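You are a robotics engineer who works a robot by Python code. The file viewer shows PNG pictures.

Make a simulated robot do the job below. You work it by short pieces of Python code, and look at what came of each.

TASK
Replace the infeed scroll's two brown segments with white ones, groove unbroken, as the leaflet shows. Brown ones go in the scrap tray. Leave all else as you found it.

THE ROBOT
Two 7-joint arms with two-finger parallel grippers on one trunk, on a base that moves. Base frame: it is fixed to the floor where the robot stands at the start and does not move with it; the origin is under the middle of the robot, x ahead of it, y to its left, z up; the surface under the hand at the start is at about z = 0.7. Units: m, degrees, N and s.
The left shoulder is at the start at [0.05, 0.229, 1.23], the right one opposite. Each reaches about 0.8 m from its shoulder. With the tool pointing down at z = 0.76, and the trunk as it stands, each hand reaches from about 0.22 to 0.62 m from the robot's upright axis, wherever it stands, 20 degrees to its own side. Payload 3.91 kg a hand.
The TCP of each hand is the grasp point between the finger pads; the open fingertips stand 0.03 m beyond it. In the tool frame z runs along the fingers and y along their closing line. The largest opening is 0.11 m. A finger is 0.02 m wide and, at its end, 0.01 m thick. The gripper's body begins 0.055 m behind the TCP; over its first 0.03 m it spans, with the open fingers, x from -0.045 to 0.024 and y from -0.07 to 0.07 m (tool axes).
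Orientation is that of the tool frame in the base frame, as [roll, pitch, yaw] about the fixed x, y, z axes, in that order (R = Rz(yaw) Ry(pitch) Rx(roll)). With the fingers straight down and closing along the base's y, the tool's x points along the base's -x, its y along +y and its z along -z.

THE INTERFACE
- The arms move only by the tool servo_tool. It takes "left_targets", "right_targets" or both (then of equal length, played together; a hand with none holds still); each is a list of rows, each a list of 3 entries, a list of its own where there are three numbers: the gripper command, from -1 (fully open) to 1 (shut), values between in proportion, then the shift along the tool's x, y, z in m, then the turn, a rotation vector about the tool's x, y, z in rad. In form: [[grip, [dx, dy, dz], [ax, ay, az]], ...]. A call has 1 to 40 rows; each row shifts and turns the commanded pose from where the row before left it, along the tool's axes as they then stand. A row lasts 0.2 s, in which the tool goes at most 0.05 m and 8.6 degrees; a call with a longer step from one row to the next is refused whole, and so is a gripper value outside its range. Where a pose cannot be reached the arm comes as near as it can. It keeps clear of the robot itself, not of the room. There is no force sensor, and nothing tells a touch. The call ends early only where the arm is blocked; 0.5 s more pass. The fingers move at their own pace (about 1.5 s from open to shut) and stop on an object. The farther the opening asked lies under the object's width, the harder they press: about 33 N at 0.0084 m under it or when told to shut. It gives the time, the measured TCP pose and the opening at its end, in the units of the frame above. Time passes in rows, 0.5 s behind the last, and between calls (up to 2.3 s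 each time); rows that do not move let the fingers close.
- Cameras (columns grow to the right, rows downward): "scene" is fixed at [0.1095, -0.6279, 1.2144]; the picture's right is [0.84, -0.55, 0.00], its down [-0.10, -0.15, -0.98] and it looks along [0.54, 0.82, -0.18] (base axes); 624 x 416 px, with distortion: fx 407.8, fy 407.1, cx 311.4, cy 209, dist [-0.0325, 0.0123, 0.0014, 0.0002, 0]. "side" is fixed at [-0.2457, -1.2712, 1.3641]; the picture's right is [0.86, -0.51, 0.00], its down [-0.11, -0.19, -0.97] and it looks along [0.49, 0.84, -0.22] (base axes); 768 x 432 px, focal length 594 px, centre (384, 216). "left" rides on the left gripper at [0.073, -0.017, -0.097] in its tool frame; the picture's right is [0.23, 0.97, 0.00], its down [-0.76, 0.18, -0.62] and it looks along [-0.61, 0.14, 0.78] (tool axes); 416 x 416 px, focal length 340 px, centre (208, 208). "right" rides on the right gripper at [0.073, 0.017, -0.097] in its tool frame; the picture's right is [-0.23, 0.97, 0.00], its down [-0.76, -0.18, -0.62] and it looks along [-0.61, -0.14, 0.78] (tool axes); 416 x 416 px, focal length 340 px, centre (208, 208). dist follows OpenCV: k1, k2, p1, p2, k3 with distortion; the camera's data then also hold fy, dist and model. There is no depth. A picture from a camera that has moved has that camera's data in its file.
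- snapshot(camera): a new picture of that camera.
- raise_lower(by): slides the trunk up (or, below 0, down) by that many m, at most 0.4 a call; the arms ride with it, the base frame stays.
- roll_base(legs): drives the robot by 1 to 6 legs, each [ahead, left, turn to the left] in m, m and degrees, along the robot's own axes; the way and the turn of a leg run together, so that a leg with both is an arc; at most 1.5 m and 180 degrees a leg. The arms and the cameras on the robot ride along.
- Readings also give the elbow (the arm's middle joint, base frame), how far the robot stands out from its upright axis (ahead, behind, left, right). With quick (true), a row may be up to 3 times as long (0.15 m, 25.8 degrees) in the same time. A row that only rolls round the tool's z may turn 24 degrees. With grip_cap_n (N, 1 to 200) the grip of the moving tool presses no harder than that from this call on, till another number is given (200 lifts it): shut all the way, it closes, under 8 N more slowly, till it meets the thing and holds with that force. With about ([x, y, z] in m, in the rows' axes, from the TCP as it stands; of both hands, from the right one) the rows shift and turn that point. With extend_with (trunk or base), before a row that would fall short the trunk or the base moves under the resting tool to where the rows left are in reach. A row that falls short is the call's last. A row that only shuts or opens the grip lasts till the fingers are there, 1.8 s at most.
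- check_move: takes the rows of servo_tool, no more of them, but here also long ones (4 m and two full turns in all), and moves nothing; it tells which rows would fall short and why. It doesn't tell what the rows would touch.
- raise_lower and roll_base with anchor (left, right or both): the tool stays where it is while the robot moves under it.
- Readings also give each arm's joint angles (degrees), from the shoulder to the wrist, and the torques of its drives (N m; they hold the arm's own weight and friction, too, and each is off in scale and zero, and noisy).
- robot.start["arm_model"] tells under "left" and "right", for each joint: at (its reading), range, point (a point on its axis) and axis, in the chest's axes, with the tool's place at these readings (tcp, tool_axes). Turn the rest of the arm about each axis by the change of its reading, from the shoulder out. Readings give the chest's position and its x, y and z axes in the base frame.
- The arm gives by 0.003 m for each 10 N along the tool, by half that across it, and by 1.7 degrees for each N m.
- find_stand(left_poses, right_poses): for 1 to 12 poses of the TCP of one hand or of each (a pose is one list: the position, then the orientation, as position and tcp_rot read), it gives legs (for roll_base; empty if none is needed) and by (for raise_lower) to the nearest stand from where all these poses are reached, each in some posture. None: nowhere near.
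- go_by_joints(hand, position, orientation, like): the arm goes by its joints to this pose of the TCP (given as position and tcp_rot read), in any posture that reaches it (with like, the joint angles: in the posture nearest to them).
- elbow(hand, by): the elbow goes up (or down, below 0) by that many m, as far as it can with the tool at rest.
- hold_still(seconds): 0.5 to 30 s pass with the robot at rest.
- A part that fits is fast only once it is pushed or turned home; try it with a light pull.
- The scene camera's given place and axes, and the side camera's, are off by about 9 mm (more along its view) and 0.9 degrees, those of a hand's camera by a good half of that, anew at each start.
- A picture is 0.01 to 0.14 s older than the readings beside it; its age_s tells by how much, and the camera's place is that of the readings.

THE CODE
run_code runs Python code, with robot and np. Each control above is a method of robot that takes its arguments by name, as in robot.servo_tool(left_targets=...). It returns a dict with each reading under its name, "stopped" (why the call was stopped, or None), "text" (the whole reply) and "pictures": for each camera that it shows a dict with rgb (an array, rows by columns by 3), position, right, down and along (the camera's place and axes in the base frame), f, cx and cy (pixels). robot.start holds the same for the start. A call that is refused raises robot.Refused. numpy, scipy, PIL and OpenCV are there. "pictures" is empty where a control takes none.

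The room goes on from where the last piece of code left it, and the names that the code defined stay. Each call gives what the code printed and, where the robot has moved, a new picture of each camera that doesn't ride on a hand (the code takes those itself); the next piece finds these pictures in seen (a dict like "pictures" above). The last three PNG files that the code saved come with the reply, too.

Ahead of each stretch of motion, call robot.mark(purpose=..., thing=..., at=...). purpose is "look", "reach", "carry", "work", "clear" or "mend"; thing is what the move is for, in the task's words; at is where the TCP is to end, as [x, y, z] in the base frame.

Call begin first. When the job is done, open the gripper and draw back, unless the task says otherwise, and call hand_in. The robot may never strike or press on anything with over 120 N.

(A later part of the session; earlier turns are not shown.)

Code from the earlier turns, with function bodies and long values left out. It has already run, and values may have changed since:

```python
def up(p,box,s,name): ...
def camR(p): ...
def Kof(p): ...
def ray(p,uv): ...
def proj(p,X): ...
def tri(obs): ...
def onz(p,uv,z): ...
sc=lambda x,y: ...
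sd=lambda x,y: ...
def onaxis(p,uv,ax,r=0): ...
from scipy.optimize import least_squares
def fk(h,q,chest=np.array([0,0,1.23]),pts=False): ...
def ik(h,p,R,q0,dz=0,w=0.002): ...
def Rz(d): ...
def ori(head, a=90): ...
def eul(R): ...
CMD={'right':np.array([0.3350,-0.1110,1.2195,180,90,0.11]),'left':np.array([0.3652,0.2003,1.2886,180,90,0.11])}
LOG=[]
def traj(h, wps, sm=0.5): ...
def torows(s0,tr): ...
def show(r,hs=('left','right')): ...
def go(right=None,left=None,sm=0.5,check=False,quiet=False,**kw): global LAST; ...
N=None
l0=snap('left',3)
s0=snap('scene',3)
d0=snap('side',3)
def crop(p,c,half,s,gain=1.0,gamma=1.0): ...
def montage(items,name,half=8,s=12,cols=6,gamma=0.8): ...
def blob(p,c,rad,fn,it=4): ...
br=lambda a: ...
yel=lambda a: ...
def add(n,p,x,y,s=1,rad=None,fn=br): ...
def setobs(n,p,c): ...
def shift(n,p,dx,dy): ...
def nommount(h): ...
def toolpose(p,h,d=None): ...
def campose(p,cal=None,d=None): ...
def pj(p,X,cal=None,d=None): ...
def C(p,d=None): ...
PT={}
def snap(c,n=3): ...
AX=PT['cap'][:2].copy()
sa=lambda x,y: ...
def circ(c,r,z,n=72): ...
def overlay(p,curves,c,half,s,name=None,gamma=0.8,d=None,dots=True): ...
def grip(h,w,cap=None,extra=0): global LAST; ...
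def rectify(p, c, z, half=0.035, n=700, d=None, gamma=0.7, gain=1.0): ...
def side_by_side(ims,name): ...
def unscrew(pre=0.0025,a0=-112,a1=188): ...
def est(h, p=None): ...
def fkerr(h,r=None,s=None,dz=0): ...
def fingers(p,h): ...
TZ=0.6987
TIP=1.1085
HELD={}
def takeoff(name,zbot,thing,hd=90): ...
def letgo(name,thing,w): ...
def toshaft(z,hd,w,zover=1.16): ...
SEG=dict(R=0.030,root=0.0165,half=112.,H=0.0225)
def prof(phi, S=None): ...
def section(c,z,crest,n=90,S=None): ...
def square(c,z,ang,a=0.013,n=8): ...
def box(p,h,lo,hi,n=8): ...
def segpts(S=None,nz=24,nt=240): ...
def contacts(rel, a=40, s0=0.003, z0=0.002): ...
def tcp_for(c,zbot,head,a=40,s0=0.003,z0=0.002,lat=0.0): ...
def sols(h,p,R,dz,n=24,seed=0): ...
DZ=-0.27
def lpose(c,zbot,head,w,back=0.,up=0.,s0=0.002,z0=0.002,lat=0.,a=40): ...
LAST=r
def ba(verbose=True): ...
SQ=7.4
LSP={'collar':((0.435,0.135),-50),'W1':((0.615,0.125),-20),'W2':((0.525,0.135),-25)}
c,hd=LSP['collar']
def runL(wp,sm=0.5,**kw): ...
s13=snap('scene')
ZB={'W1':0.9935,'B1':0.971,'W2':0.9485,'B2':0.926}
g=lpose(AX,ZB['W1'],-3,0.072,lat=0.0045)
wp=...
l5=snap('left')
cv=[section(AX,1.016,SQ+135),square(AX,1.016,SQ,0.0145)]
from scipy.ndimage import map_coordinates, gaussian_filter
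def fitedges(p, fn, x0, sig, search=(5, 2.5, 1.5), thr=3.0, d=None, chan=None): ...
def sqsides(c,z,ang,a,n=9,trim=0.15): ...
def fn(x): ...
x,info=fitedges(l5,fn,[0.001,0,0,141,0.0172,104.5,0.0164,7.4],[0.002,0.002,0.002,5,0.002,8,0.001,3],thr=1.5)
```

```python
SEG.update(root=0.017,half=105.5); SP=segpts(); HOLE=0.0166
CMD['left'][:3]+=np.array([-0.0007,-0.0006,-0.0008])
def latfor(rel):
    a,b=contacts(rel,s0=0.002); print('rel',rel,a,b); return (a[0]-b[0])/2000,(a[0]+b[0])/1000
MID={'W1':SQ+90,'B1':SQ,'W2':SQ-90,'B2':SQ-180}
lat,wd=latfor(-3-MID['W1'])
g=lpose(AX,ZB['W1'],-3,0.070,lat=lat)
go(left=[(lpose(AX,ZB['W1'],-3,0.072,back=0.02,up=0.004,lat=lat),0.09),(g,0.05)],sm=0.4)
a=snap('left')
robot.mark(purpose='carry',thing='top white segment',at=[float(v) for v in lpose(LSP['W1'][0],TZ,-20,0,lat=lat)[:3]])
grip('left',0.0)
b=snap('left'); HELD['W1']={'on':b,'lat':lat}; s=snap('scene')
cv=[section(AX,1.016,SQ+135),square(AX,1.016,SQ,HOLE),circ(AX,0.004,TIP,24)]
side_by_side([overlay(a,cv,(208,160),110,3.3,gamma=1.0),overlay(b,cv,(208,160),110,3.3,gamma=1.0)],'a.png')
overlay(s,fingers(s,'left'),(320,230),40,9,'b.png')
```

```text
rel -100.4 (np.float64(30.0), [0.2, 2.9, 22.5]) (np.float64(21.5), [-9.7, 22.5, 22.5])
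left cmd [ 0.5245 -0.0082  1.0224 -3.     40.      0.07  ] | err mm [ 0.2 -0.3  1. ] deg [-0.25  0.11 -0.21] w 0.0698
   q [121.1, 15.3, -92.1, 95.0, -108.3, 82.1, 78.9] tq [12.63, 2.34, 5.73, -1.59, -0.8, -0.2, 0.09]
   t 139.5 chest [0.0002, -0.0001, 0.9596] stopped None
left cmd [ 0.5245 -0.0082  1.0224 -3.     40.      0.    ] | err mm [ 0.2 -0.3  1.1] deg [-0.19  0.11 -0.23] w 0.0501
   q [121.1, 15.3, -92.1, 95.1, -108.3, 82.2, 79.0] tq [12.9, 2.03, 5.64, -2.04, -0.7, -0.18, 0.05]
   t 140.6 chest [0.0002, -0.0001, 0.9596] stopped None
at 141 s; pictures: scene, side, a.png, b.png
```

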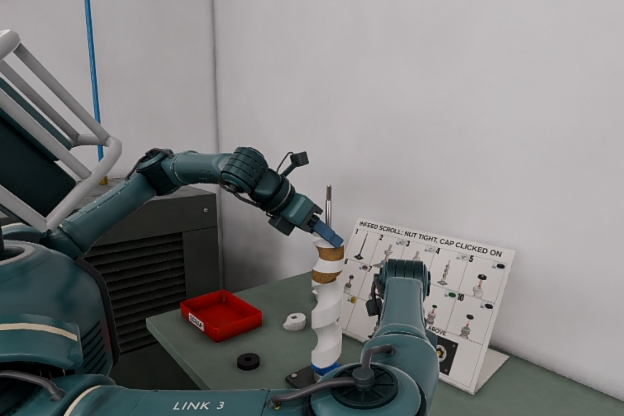

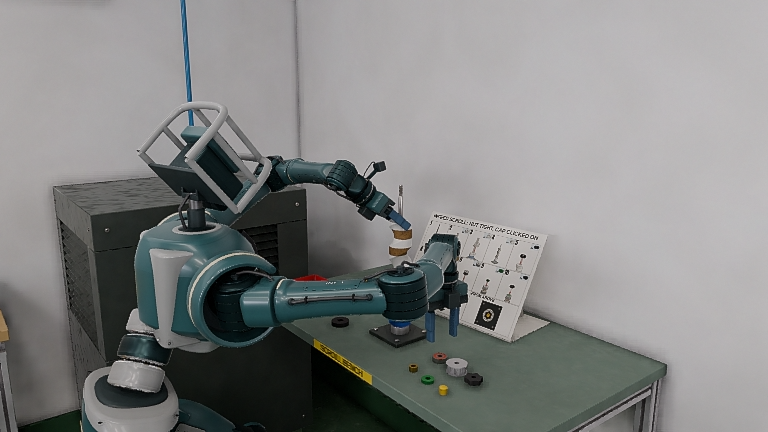

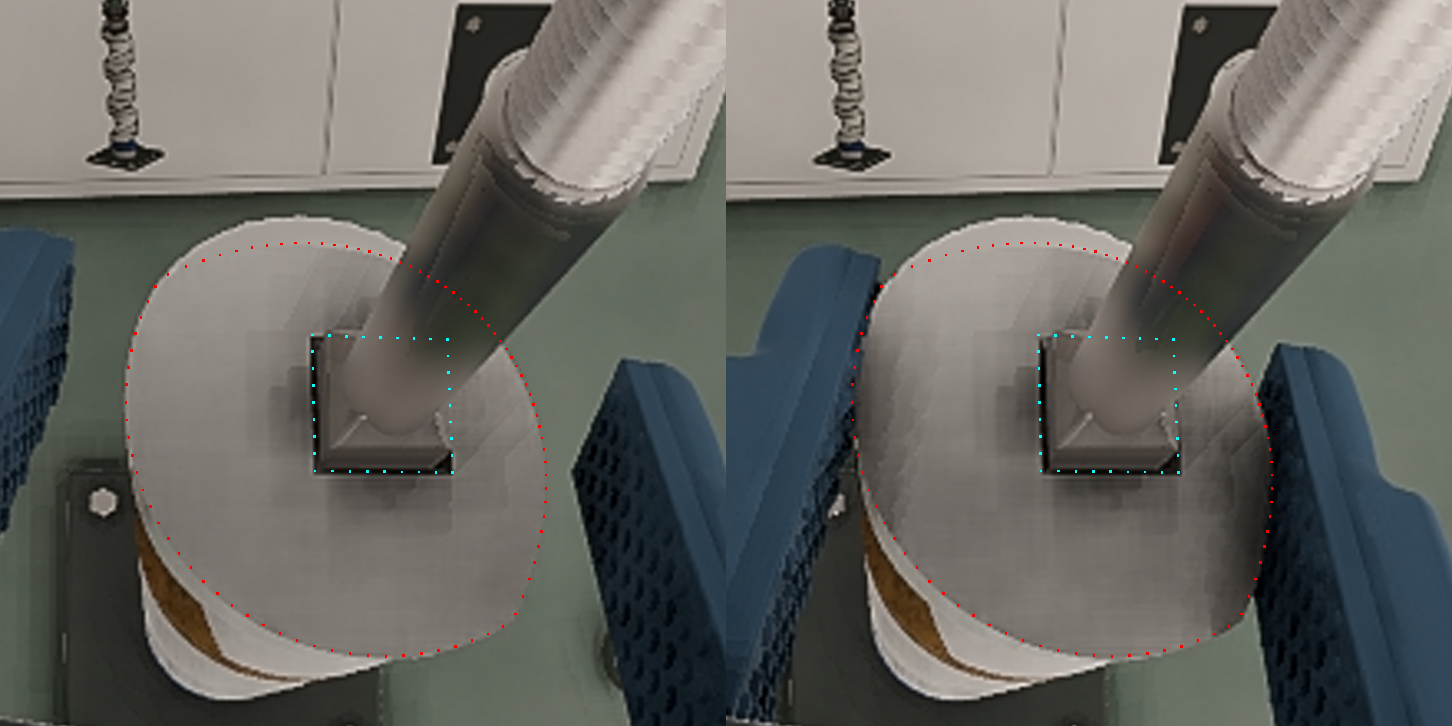

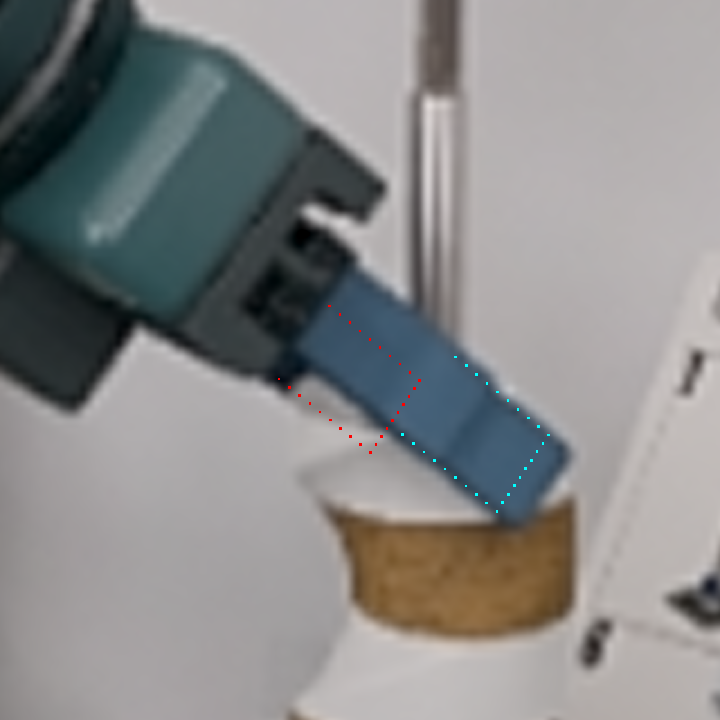

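```python
def liftoff(name,c,hd,via,zfloor=TZ,lat=None):
    lat=HELD[name]['lat'] if lat is None else lat; z0_=CMD['left'][2]; zb=ZB[name]; h0=CMD['left'][3]
    wp=[([N,N,z0_+0.01,N,N,N],0.03),([N,N,z0_+(TIP-zb)+0.032,N,N,N],0.08),
        (lpose(via,TIP+0.02,h0+(hd-h0)*0.4,0.0,lat=lat),0.2),(lpose(c,zfloor+0.07,hd,0.0,lat=lat),0.24),(lpose(c,zfloor+0.009,hd,0.0,lat=lat),0.12),(lpose(c,zfloor+0.0003,hd,0.0,lat=lat),0.025)]
    runL(wp)
    b=snap('left'); HELD[name]['down']=b; s=snap('scene')
    side_by_side([crop(HELD[name]['on'],(208,180),110,3.3),crop(b,(208,180),110,3.3)],'a.png')
    overlay(s,fingers(s,'left'),pj(s,[*c,0.73])[0],45,8,'b.png')
c,hd=LSP['W1']
liftoff('W1',c,hd,(0.58,0.10))
```

```text
28 rows; every row is in reach
left cmd [  0.6028   0.134    0.7279 -20.      40.       0.    ] | err mm [ 0.9  0.4 -0.1] deg [ 0.03  0.09 -0.1 ] w 0.0501
   q [82.8, 41.3, -99.9, 97.5, -141.7, 41.9, 62.1] tq [14.13, 0.18, 7.15, 1.31, -0.51, -0.46, 0.01]
   t 146.4 chest [-0.0004, -0.0009, 0.9588] stopped None
at 146 s; pictures: scene, side, a.png, b.png
```

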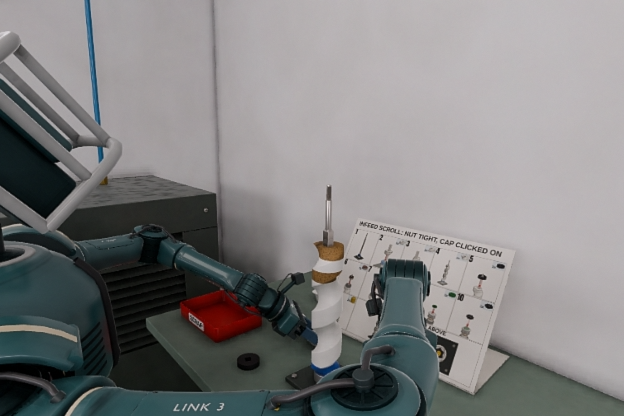

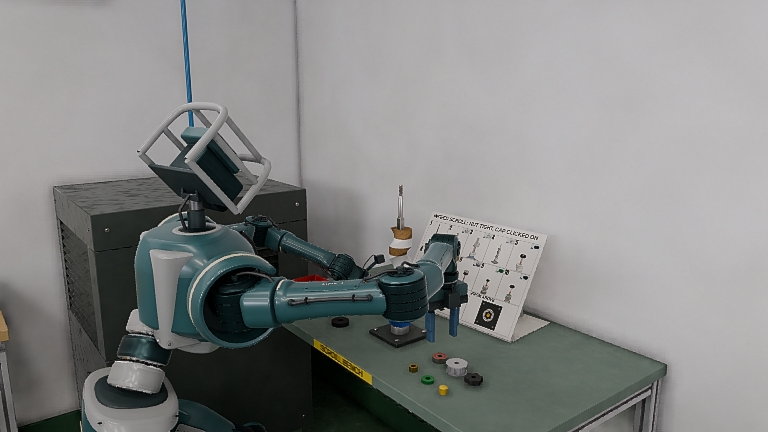

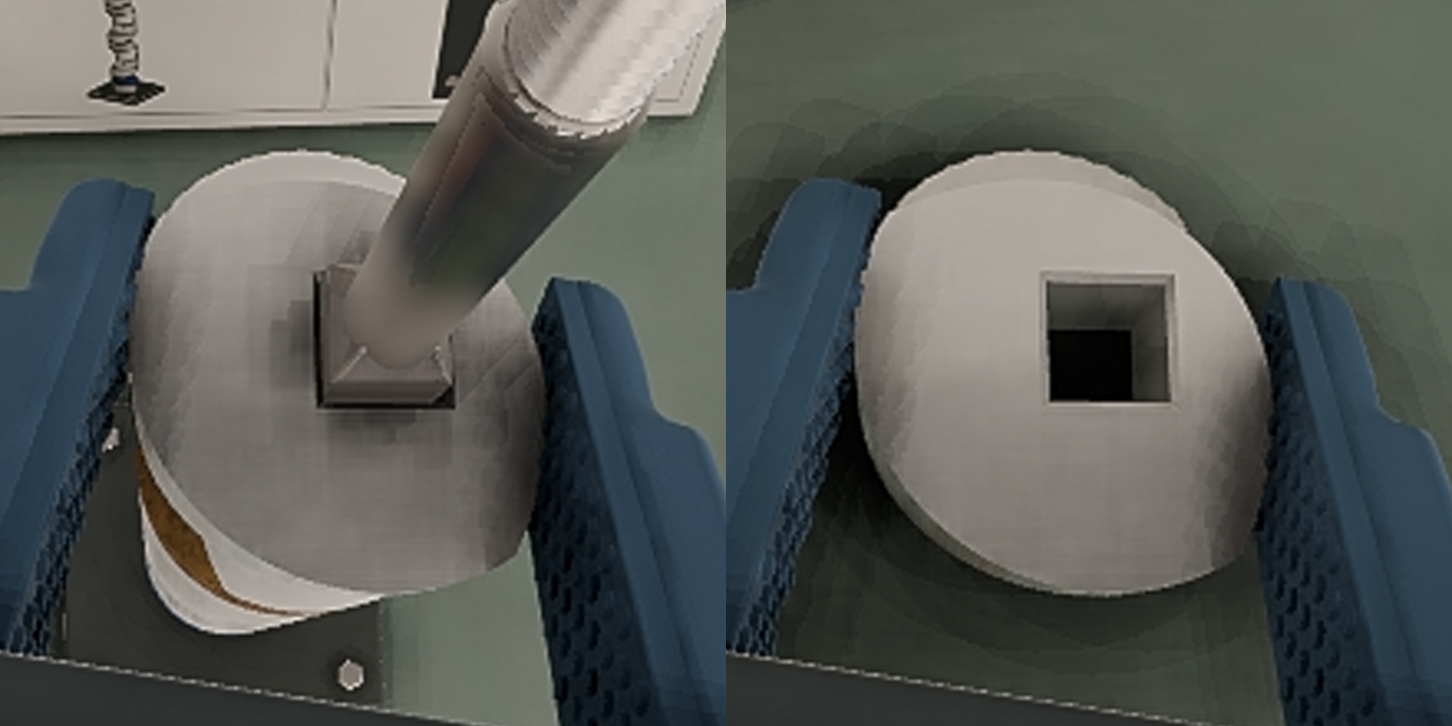

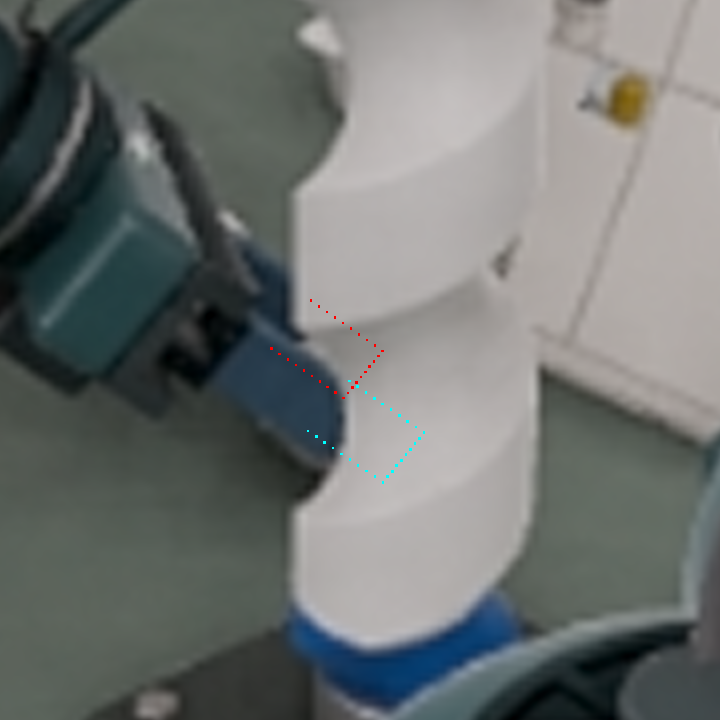

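```python
robot.mark(purpose='clear',thing='top white segment',at=[float(v) for v in CMD['left'][:3]])
grip('left',0.070); HELD['W1']['free']=snap('left')
S=C(s0);D0=C(d0)
LTR=tri([(S,(335+1086/6,215+213/6)),(D0,(547.5,235))]); LTL=tri([(S,(335+135/6,215+20/6)),(D0,(433,211.5))]); print(LTR,LTL)
LBR=PT['lc'].copy(); LBL=onz(C(l0),(362/2,294/2),0.701); print(LBR,LBL)
TRAY=np.array([[0.4045,0.2529],[0.5346,0.2746],[0.5014,0.4661],[0.3707,0.4455]])
from scipy.spatial import cKDTree
def quad(a,b,c,d,st=0.004):
    n=int(np.linalg.norm(b-a)/st)+2;m=int(np.linalg.norm(d-a)/st)+2
    return np.vstack([np.linspace(p,q,n) for p,q in zip(np.linspace(a,d,m),np.linspace(b,c,m))])
LEAF=quad(LBL,LBR,LBR+(LTR[0]-LBR),LBL+(LTR[0]-LBR))
tc=TRAY.mean(0); TRO=tc+(TRAY-tc)*1.03
TRAYP=np.vstack([quad(np.r_[TRO[i],0.70],np.r_[TRO[(i+1)%4],0.70],np.r_[TRO[(i+1)%4],0.742],np.r_[TRO[i],0.742],0.003) for i in range(4)])
def cyl(c,r,z0,z1): return np.vstack([circ(c,r,z,48) for z in np.arange(z0,z1+1e-6,0.003)]+[circ(c,rr,z1,32) for rr in np.arange(0,r,0.004)])
OBJ={'collar':((0.435,0.135),0.025,0.012),'W1':((0.615,0.125),0.03,0.0225),'sp1':((0.6106,0.238),0.03,0.0225),'sp2':((0.765,0.335),0.03,0.0225)}
def gridbox(lo,hi,st=0.005):
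    g=np.stack(np.meshgrid(*[np.linspace(a,b,int((b-a)/st)+2) for a,b in zip(lo,hi)],indexing='ij'),-1).reshape(-1,3)
    return g[(np.isclose(g,lo)|np.isclose(g,hi)).any(1)]
def handpts(h,w):
    sg=1 if h=='right' else -1; out={}
    out['finger']=np.vstack([gridbox(np.array([-0.01,w/2,-0.055]),np.array([0.01,w/2+0.010,0.03]),0.004),gridbox(np.array([-0.012,w/2,-0.055]),np.array([0.012,w/2+0.015,0.0]))]); out['finger']=np.vstack([out['finger'],out['finger']*[1,-1,1]])
    out['body']=np.vstack([gridbox(np.array([-0.024,-0.052,-0.105]),np.array([0.024,0.052,-0.055])),gridbox(np.array([-0.045,-0.017,-0.095]),np.array([-0.024,0.017,-0.057]))]+[circ((0,0),0.038,z,30) for z in np.arange(-0.16,-0.1,0.01)]+[circ((0,0),0.05,z,30) for z in np.arange(-0.23,-0.15,0.01)])
    cb=gridbox(np.array([-0.015,-0.015,-0.032]),np.array([0.015,0.015,-0.003])); m,M=nommount(h); out['cam']=cb@M.T+m
    return out
def clear(h,wp,top,sm=0.5,skip=(),held=None):
    tr=traj(h,wp,sm); tr=np.vstack([CMD[h],tr]); tr=np.vstack([np.linspace(a,b,3,endpoint=False) for a,b in zip(tr[:-1],tr[1:])]+[tr[-1:]])
    obs={'leaf':LEAF,'tray':TRAYP,'scroll':cyl(AX,0.03,0.70,top),'shaft':np.vstack([cyl(AX,0.0099,min(top,1.02),1.025),cyl(AX,0.006,1.025,TIP)])}
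    for k,(c,r,hh) in OBJ.items():
        if k not in skip: obs[k]=cyl(c,r,TZ,TZ+hh)
    trees={k:cKDTree(v) for k,v in obs.items()}; best={}
    for i,s in enumerate(tr):
        R=ori(s[3],s[4]); hp=handpts(h,held if held else s[5])
        for pn,pts in hp.items():
            X=pts@R.T+s[:3]
            for k,t in trees.items():
                dd=t.query(X,distance_upper_bound=0.03)[0].min()
                if dd<best.get((pn,k),(0.025,))[0]: best[(pn,k)]=(dd,i/(len(tr)-1))
    print({k:(round(v[0]*1e3,1),round(v[1],2)) for k,v in best.items()})
lat,wd=latfor(17-MID['B1'])
wp=[(lpose(c,TZ+0.05,hd,0.074,back=0.01),0.14),(lpose((0.47,0.07),0.93,-5,0.08),0.24),(lpose(AX,ZB['B1'],17,0.08,back=0.075,up=0.025,lat=lat),0.2),(lpose(AX,ZB['B1'],17,0.08,back=0.03,up=0.008,lat=lat),0.09)]
clear('left',wp,0.9935); go(left=wp,check=True);
```

```text
left cmd [  0.6028   0.134    0.7279 -20.      40.       0.07  ] | err mm [ 0.9  0.3 -0.1] deg [ 0.03  0.09 -0.1 ] w 0.0701
   q [82.7, 41.3, -99.9, 97.5, -141.7, 41.9, 62.1] tq [13.78, 0.85, 6.62, 1.62, -0.48, -0.36, 0.06]
   t 147.2 chest [-0.0005, -0.0009, 0.9588] stopped None
(array([ 0.9002, -0.1731,  0.9668]), [array([-0.067 ,  0.4514]), array([ 0.0576, -0.3502])]) (array([0.8498, 0.2842, 0.9515]), [array([-0.0328,  0.866 ]), array([ 0.0324, -0.7743])])
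[ 0.7626 -0.1998  0.7013] [0.6713 0.2111 0.701 ]
rel 9.6 (np.float64(30.0), [0.4, 16.6, 22.5]) (np.float64(30.0), [1.0, 2.9, 10.8])
{('finger', 'W1'): (np.float64(0.9), 0.0), ('finger', 'sp1'): (np.float64(22.8), 0.0), ('finger', 'scroll'): (np.float64(13.9), 1.0)}
16 rows; every row is in reach
at 147 s; pictures: scene, side
```

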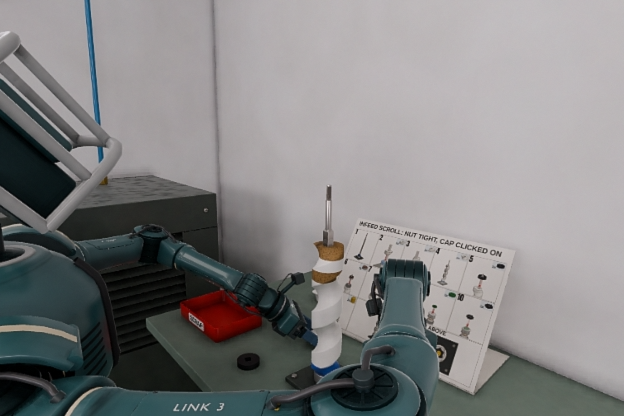

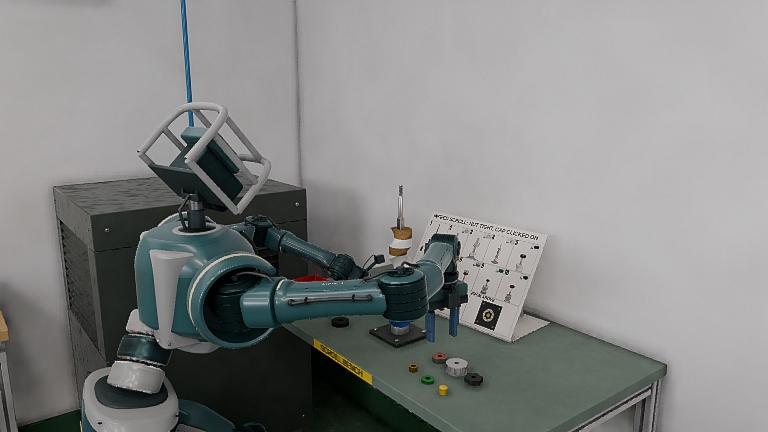

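```python
def segfit(p,c,ztop,crest,sig=(0.003,0.003,0.002,4),hide=None,sides=(0,1,2,3),hole=HOLE,search=(7,3,1.5),thr=1.5,name=None,d=None):
    cam=campose(p)[0]
    def fn(x):
        cc=np.array(c)+x[:2]; z=ztop+x[2]; sec=section(cc,z,crest+x[3],120); sq=sqsides(cc,z,crest+x[3]+45,hole)
        out=[(sec,True,None)]+[(q,False,None) for q in sq]
        if hide is not None:
            res=[]
            for X,cl,_ in out:   # drop points behind the shaft
                v=X[:,:2]-cam[:2]; t=np.clip(((AX-cam[:2])@v.T)/(v*v).sum(1),0,1); dd=np.linalg.norm(cam[:2]+v*t[:,None]-AX,axis=1)
                res.append((X,cl,(dd>hide)|(t>=1)))
            out=res
        return out
    x,info=fitedges(p,fn,[0,0,0,0],sig,search=search,thr=thr,d=d)
    print('seg fit: dxyz mm',np.round(x[:3]*1e3,2),'dyaw',round(x[3],2),info)
    if name:
        cv=[q[0] if q[2] is None else q[0][q[2]] for q in fn(x)]; uv=pj(p,cv[0]); cen=(uv.max(0)+uv.min(0))/2; half=max(20,int((uv.max(0)-uv.min(0)).max()*0.65))
        overlay(p,[q for q in cv if len(q)],cen,half,400/half,name,gamma=1.0,d=d)
    return x
g=lpose(AX,ZB['B1'],17,0.074,lat=lat)
robot.mark(purpose='reach',thing='upper brown segment',at=[float(v) for v in g[:3]])
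go(left=wp)
a=snap('left'); x=segfit(a,AX,ZB['B1']+0.0225,MID['B1']+45,hide=0.008,name='a.png')
side_by_side([crop(HELD['W1'][k],(200,180),80,4.5) for k in('down','free')],'b.png')
```

```text
left cmd [ 0.4962 -0.0263  1.0079 17.     40.      0.08  ] | err mm [ 0.3  0.9 -0.7] deg [ 0.18  0.06 -0.27] w 0.0791
   q [123.7, 3.6, -95.3, 89.8, -105.6, 96.8, 98.5] tq [12.24, 2.83, 4.98, -1.85, -0.85, 0.05, 0.09]
   t 150.7 chest [-0.0005, -0.0005, 0.9599] stopped None
seg fit: dxyz mm [-1.35 -0.34  1.15] dyaw -0.16 {'n': 123, 'inl': 90, 'med': 0.27}
at 151 s; pictures: scene, side, a.png, b.png
```

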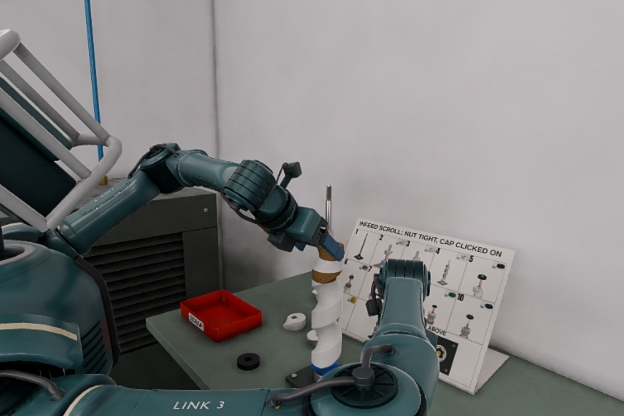

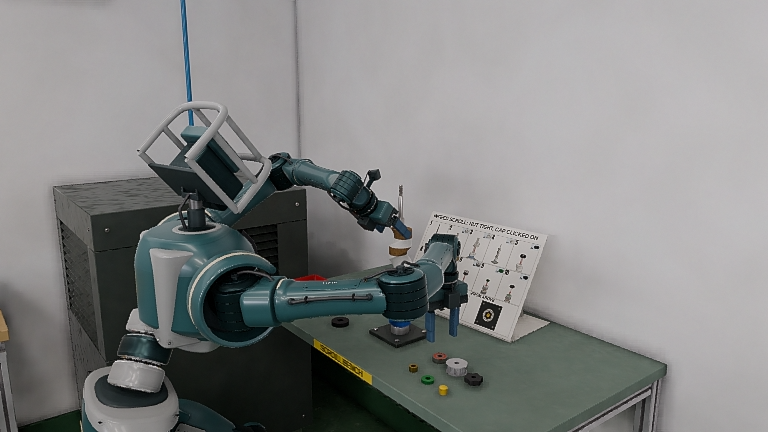

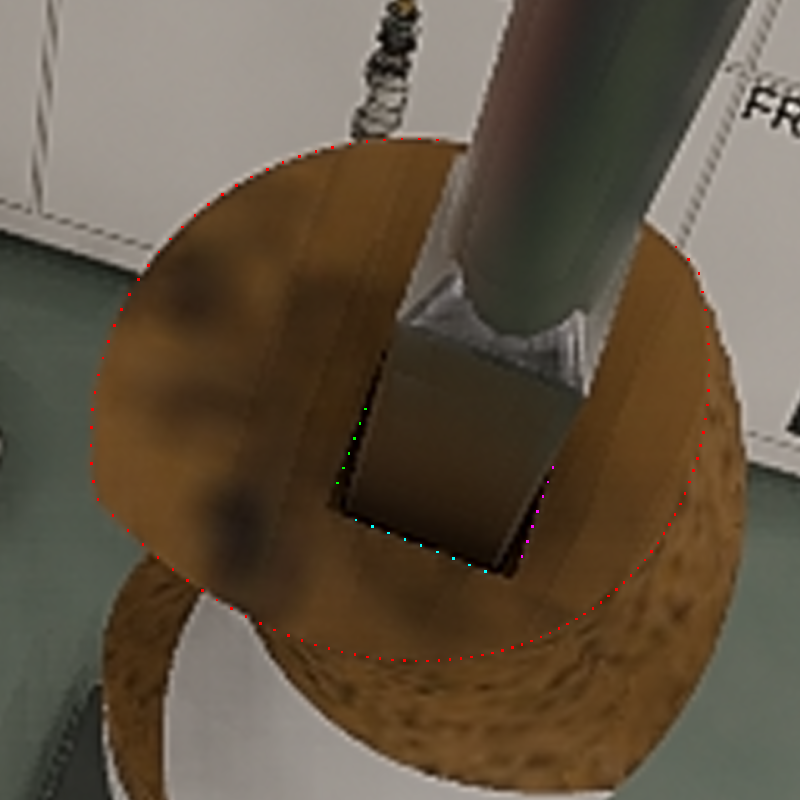

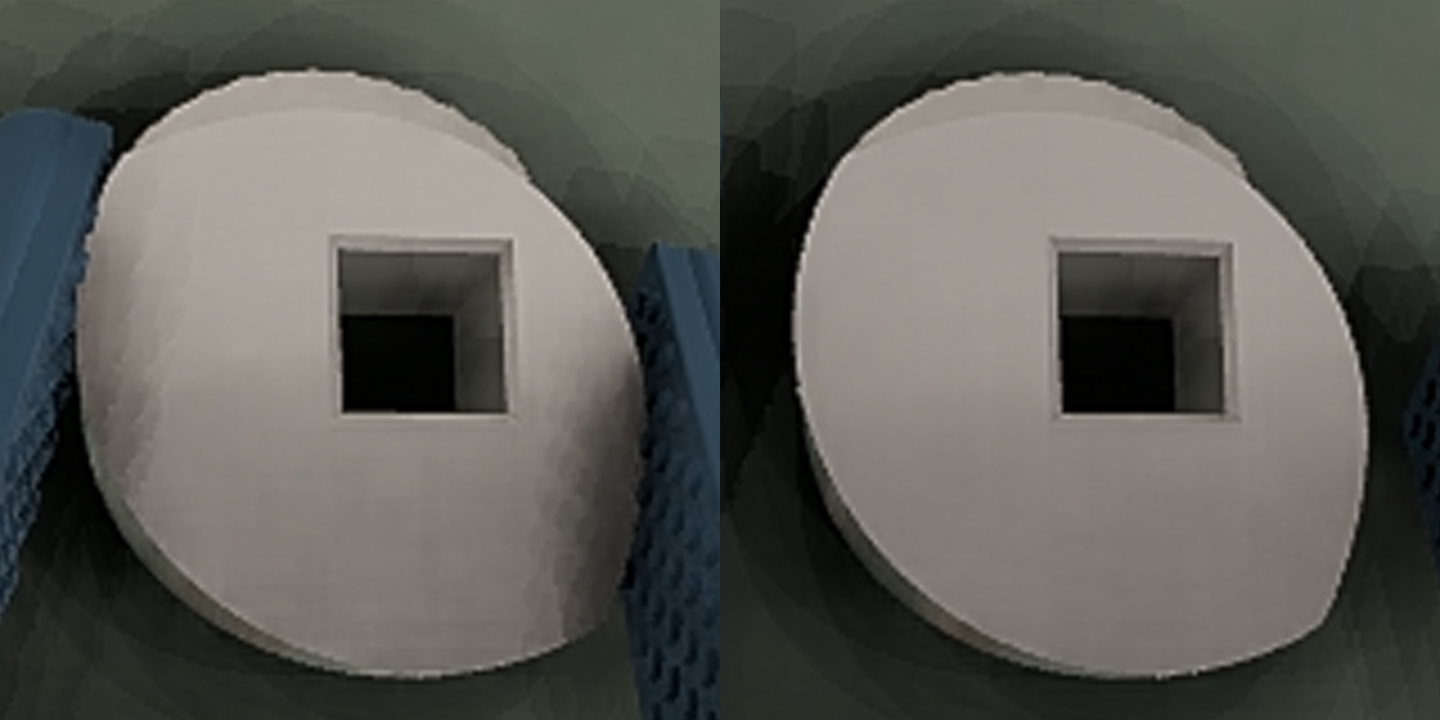

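```python
CMD['left'][:3]+=np.array([0.0009,0.0005,-0.0007])
k=tri([(S,(217,194)),(D0,(306,189))]); print('cabinet corner',k)
zc=k[0][2]; print(onz(D0,(87,213),zc),onz(D0,(54,186),zc),onz(S,(152,175),zc),onz(S,(70,208),zc))
go(left=[(g,0.05)],sm=0.4)
a=snap('left')
tu=np.array([np.cos(np.radians(99.7)),np.sin(np.radians(99.7))]); tv=np.array([tu[1],-tu[0]])
TS={'B1':tc-0.058*tu,'B2':tc+0.003*tu}
robot.mark(purpose='carry',thing='upper brown segment',at=[float(v) for v in lpose(TS['B1'],TZ+0.003,-70,0)[:3]])
grip('left',0.0)
b=snap('left'); HELD['B1']={'on':b,'lat':lat}
cv=[section(AX,0.9935,MID['B1']+45),square(AX,0.9935,SQ,HOLE)]
side_by_side([overlay(a,cv,(208,170),110,3.3,gamma=0.8),overlay(b,cv,(208,170),110,3.3,gamma=0.8)],'a.png')
q0=np.array(LAST['left_joint angles'])
for nm,hd in(('B1',-70),('B1',-55),('B2',-80),('B2',-60)):
    for up_ in(0,0.2):
        s=lpose(TS[nm],TZ+up_,hd,0); q,e=ik('left',np.array(s[:3]),ori(hd,40),np.array([85,70,-100,100,-60,50,-50.]),DZ); J=fk('left',q,np.array([0,0,1.23+DZ]),True)[2]; print(nm,hd,np.round(q),round(e,3),J[3],J[5])
```

```text
cabinet corner (array([0.5388, 0.6006, 1.0049]), [array([-0.2187,  0.6939]), array([ 0.1948, -0.6352])])
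[-0.1453  0.5467  1.0049] [-0.2086  1.0918  1.0049] [0.4782 1.2722 1.0049] [0.1351 0.5866 1.0049]
left cmd [ 0.5249 -0.0175  0.9999 17.     40.      0.074 ] | err mm [-0.3 -0.  -0.2] deg [0.31 0.09 0.28] w 0.0747
   q [121.8, 4.0, -97.0, 86.4, -107.7, 94.3, 95.8] tq [12.73, 3.67, 4.97, -2.21, -0.82, -0.02, 0.04]
   t 152.0 chest [-0.0005, -0.0005, 0.9599] stopped None
left cmd [ 0.5249 -0.0175  0.9999 17.     40.      0.    ] | err mm [-0.2  0.1 -0.1] deg [0.18 0.06 0.03] w 0.0583
   q [121.8, 4.1, -97.0, 86.5, -107.7, 94.2, 95.8] tq [12.93, 3.32, 5.06, -1.73, -0.76, 0.08, 0.08]
   t 153.0 chest [-0.0005, -0.0005, 0.9599] stopped None
B1 -70 [ 78.  78. -96.  96. -43.  49. -78.] 0.001 [0.1313 0.5282 0.9408] [0.4078 0.453  0.8498]
B1 -70 [101.  79. -86.  98. -47.  72. -52.] 0.0 [0.1265 0.5296 0.976 ] [0.4077 0.453  1.0497]
B1 -55 [  81.   83. -100.  107.  -53.   34.  -59.] 0.001 [0.1048 0.5345 0.9473] [0.3707 0.4337 0.8498]
B1 -55 [102.  84. -86. 108. -58.  62. -34.] 0.0 [0.0988 0.5355 0.9716] [0.3707 0.4338 1.0497]
B2 -80 [ 77.  77. -95.  82. -37.  68. -94.] 0.001 [0.1373 0.5263 0.9388] [0.4244 0.5204 0.8498]
B2 -80 [100.  78. -86.  83. -42.  88. -69.] 0.001 [0.133  0.5279 0.9762] [0.4244 0.5204 1.0498]
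B2 -60 [  80.   86. -100.   97.  -40.   47.  -78.] 0.001 [0.0908 0.5368 0.9496] [0.3722 0.5013 0.8498]
B2 -60 [101.  87. -85.  98. -50.  72. -50.] 0.0 [0.085  0.5375 0.9685] [0.3722 0.5014 1.0497]
at 153 s; pictures: scene, side, a.png
```

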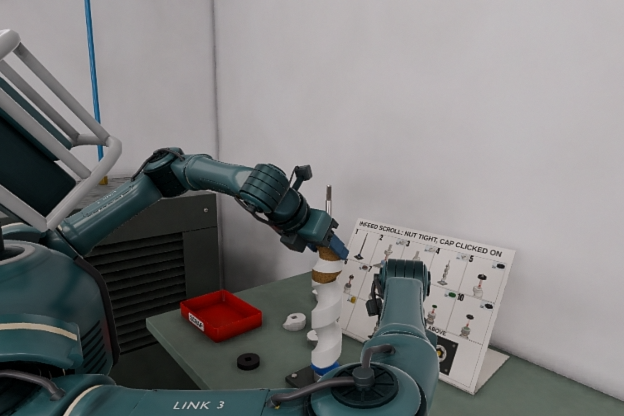

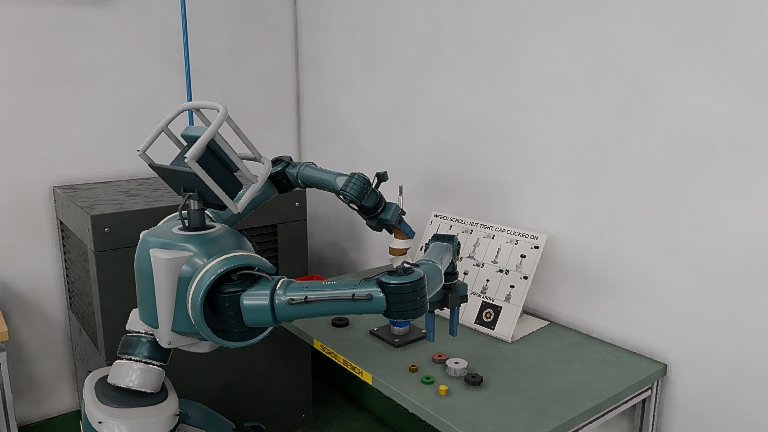

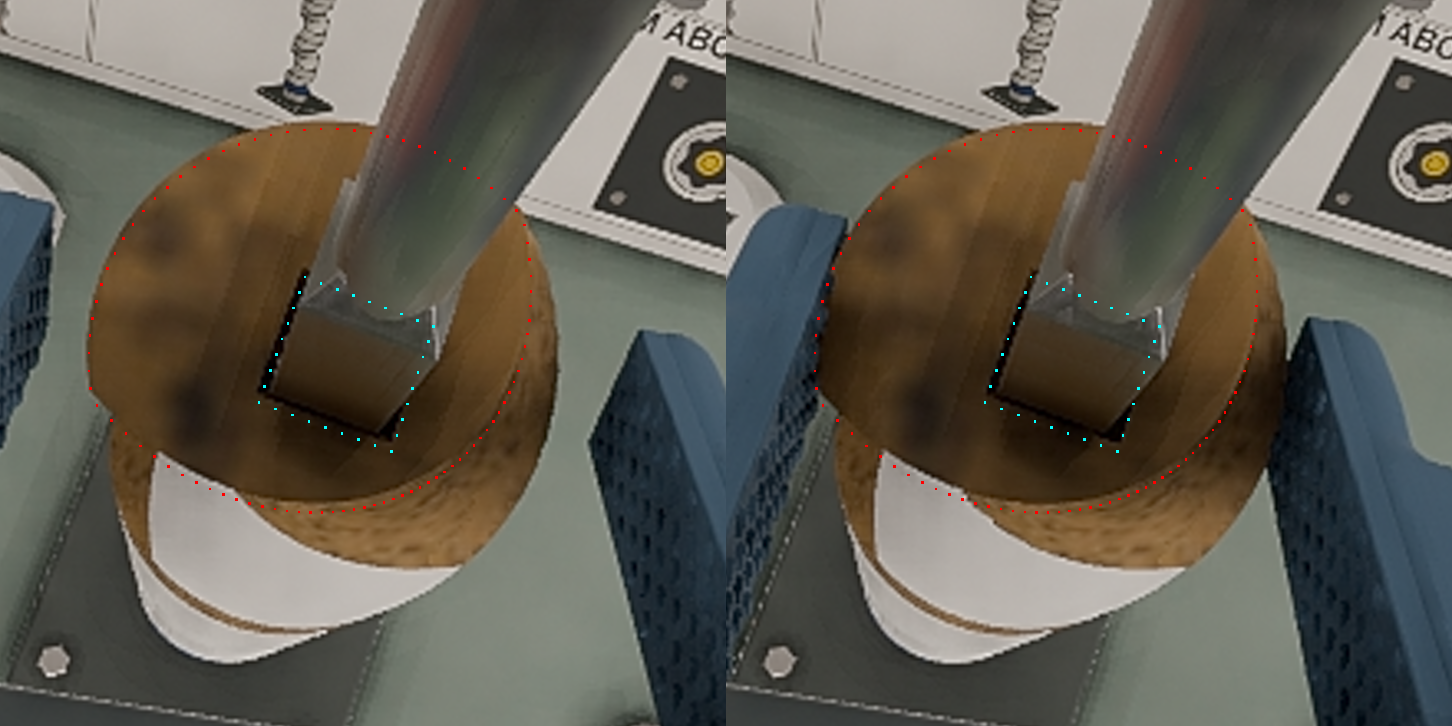

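```python
for c_,r_ in LOG[-14:]: print(np.round(c_['left'][:4],3),r_['left_elbow'],r_['stands out'],r_['left_joint angles'])
side_by_side([crop(s0,(130,250),110,4,gamma=0.5),crop(d0,(180,290),135,3.26,gamma=0.5)],'a.png')
crop(l0,(340,110),110,4,gamma=0.45).save('b.png')
```

```text
[  0.365   0.2     1.289 180.   ] [0.1857, 0.4356, 1.4201] [0.576, 0.295, 0.505, 0.453] [146.5, 44.9, -113.6, 105.3, 131.4, -98.6, 55.4]
[  0.526  -0.006   1.045 -30.   ] [0.2925, 0.3408, 1.1253] [0.576, 0.295, 0.402, 0.488] [125.0, 25.0, -95.9, 96.2, -93.6, 59.3, 49.6]
[  0.526  -0.006   1.045 -30.   ] [0.2925, 0.3408, 1.1253] [0.576, 0.295, 0.402, 0.488] [125.1, 25.0, -95.8, 96.1, -93.4, 59.6, 49.4]
[  0.526  -0.006   1.149 -30.   ] [0.275, 0.3143, 1.1569] [0.576, 0.295, 0.376, 0.488] [131.3, 19.9, -89.6, 79.6, -82.2, 68.6, 37.0]
[  0.426   0.146   0.728 -50.   ] [0.1877, 0.5068, 0.9337] [0.576, 0.295, 0.571, 0.488] [81.8, 67.0, -105.5, 128.0, -131.6, 26.9, 31.2]
[  0.426   0.146   0.728 -50.   ] [0.1877, 0.5068, 0.9337] [0.576, 0.295, 0.571, 0.488] [81.8, 67.0, -105.5, 128.0, -131.6, 26.9, 31.3]
[ 0.465 -0.005  1.042 -3.   ] [0.2932, 0.3038, 1.1362] [0.576, 0.295, 0.351, 0.488] [125.2, 17.0, -87.8, 104.2, -104.0, 89.1, 85.2]
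[ 0.525 -0.008  1.022 -3.   ] [0.3109, 0.2915, 1.1144] [0.576, 0.295, 0.344, 0.488] [121.1, 15.3, -92.1, 95.0, -108.3, 82.1, 78.9]
[ 0.525 -0.008  1.022 -3.   ] [0.3109, 0.2915, 1.1144] [0.576, 0.295, 0.345, 0.488] [121.1, 15.3, -92.1, 95.1, -108.3, 82.2, 79.0]
[  0.603   0.134   0.728 -20.   ] [0.2923, 0.418, 0.9245] [0.642, 0.295, 0.485, 0.488] [82.8, 41.3, -99.9, 97.5, -141.7, 41.9, 62.1]
[  0.603   0.134   0.728 -20.   ] [0.2923, 0.418, 0.9245] [0.646, 0.295, 0.485, 0.488] [82.7, 41.3, -99.9, 97.5, -141.7, 41.9, 62.1]
[ 0.496 -0.026  1.008 17.   ] [0.3108, 0.2281, 1.1299] [0.576, 0.295, 0.295, 0.488] [123.7, 3.6, -95.3, 89.8, -105.6, 96.8, 98.5]
[ 0.525 -0.017  1.    17.   ] [0.3144, 0.2295, 1.1232] [0.576, 0.295, 0.295, 0.488] [121.8, 4.0, -97.0, 86.4, -107.7, 94.3, 95.8]
[ 0.525 -0.017  1.    17.   ] [0.3144, 0.2295, 1.1232] [0.576, 0.295, 0.295, 0.488] [121.8, 4.1, -97.0, 86.5, -107.7, 94.2, 95.8]
at 153 s; pictures: a.png, b.png
```

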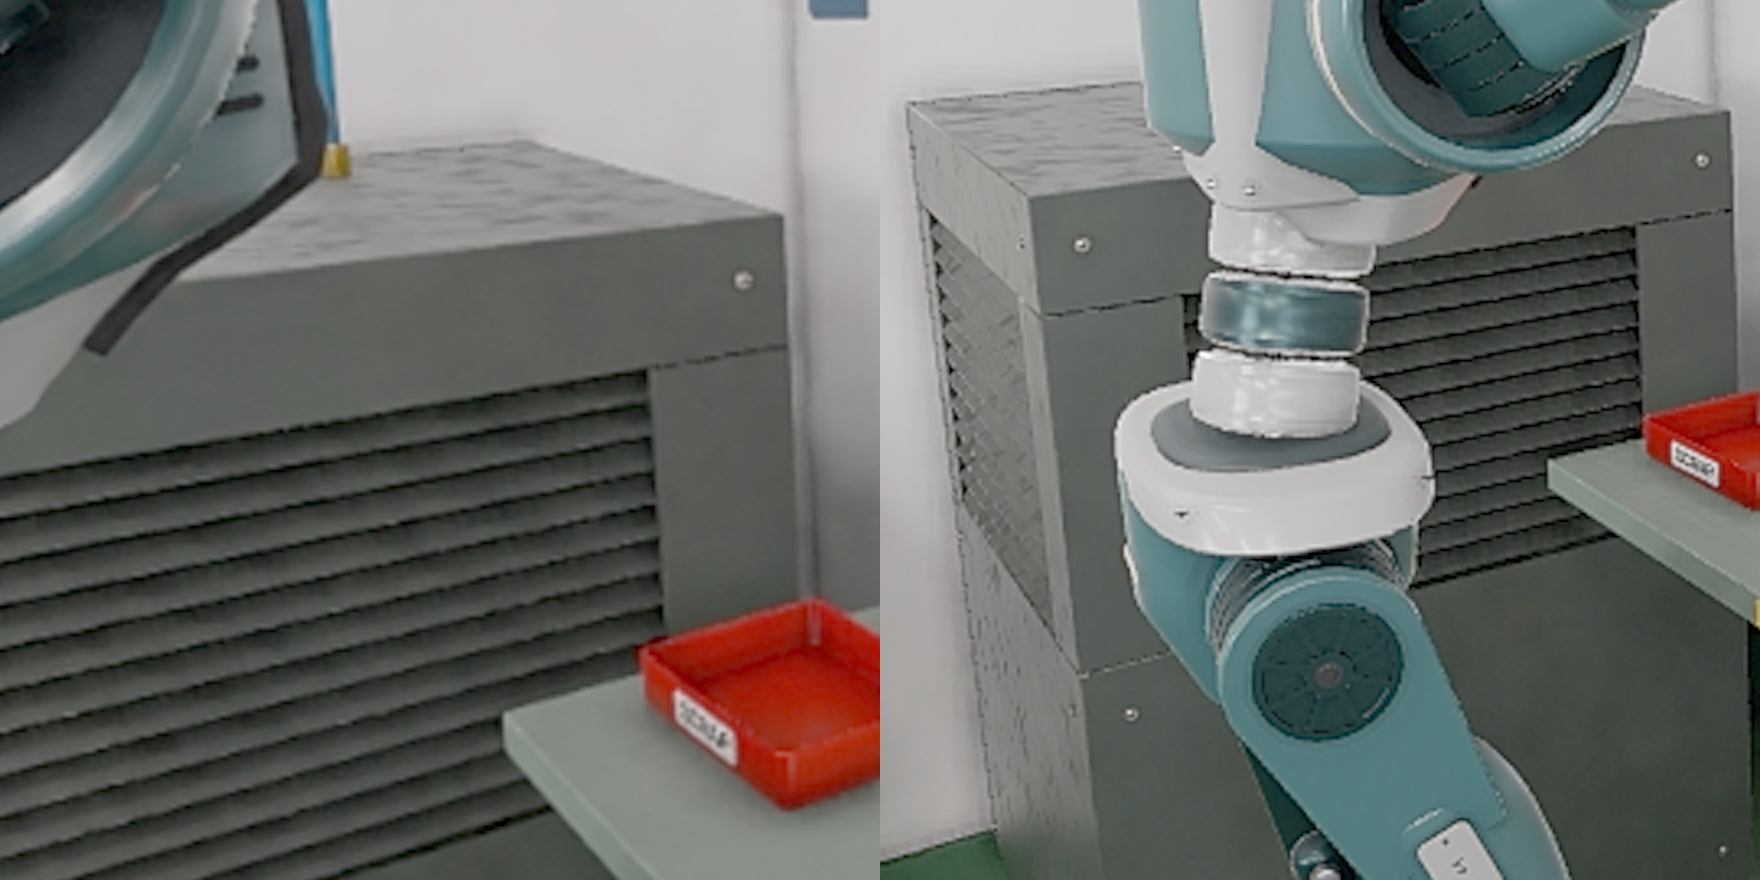

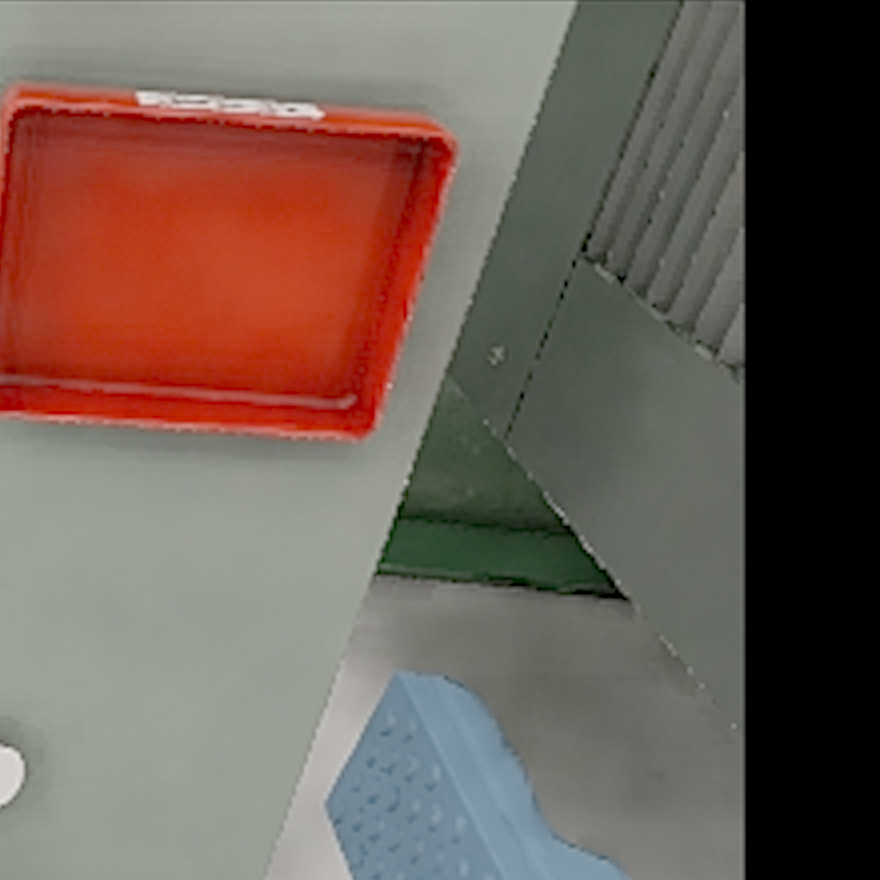

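```python
L0=C(l0)
lb=lambda x,y:(230+x/4,y/4); sA=lambda x,y:(20+x/4,140+y/4); dA=lambda x,y:(45+(x-880)/3.26,155+y/3.26)
A=[];b=[]
for p,uv in((L0,lb(735,728)),(L0,lb(510,450)),(S,sA(783,214)),(S,sA(797,560)),(D0,dA(1729,111))):
    o,v=ray(p,uv); n=np.array([-v[1],v[0]])/np.hypot(v[0],v[1]); A.append(n); b.append(n@o[:2])
cc=np.linalg.lstsq(np.array(A),np.array(b),rcond=None)[0]; print('corner',cc,np.array(A)@cc-b)
zt=onaxis(S,sA(783,214),cc)[2]; zt2=onaxis(D0,dA(1729,111),cc)[2]; print(zt,zt2)
print('top edge',onz(S,sA(180,284),zt),onz(D0,dA(1028,198),zt2))
zs=onaxis(L0,lb(507,443),cc)[2]; print('seam',zs,onz(L0,lb(682,0),zs),onz(L0,lb(584,258),zs))
zs=onaxis(S,sA(787,346),cc)[2]; print('seam2',zs,onz(S,sA(0,472),zs)); zs=onaxis(D0,dA(1731,210),cc)[2]; print(zs,onz(D0,dA(1043,316),zs))
```

```text
corner [0.5466 0.6302] [ 0.0003 -0.0009 -0.0007 -0.0003  0.0016]
1.0040217460129388 0.9971528123973958
top edge [0.1228 0.553  1.004 ] [-0.1378  0.5417  0.9972]
seam 0.5588675453623659 [0.3038 0.5995 0.5589] [0.4321 0.6187 0.5589]
seam2 0.8949388389752924 [0.0156 0.5628 0.8949]
0.8882446385334739 [-0.1357  0.5545  0.8882]
at 153 s; pictures: none, as the robot has not moved
```

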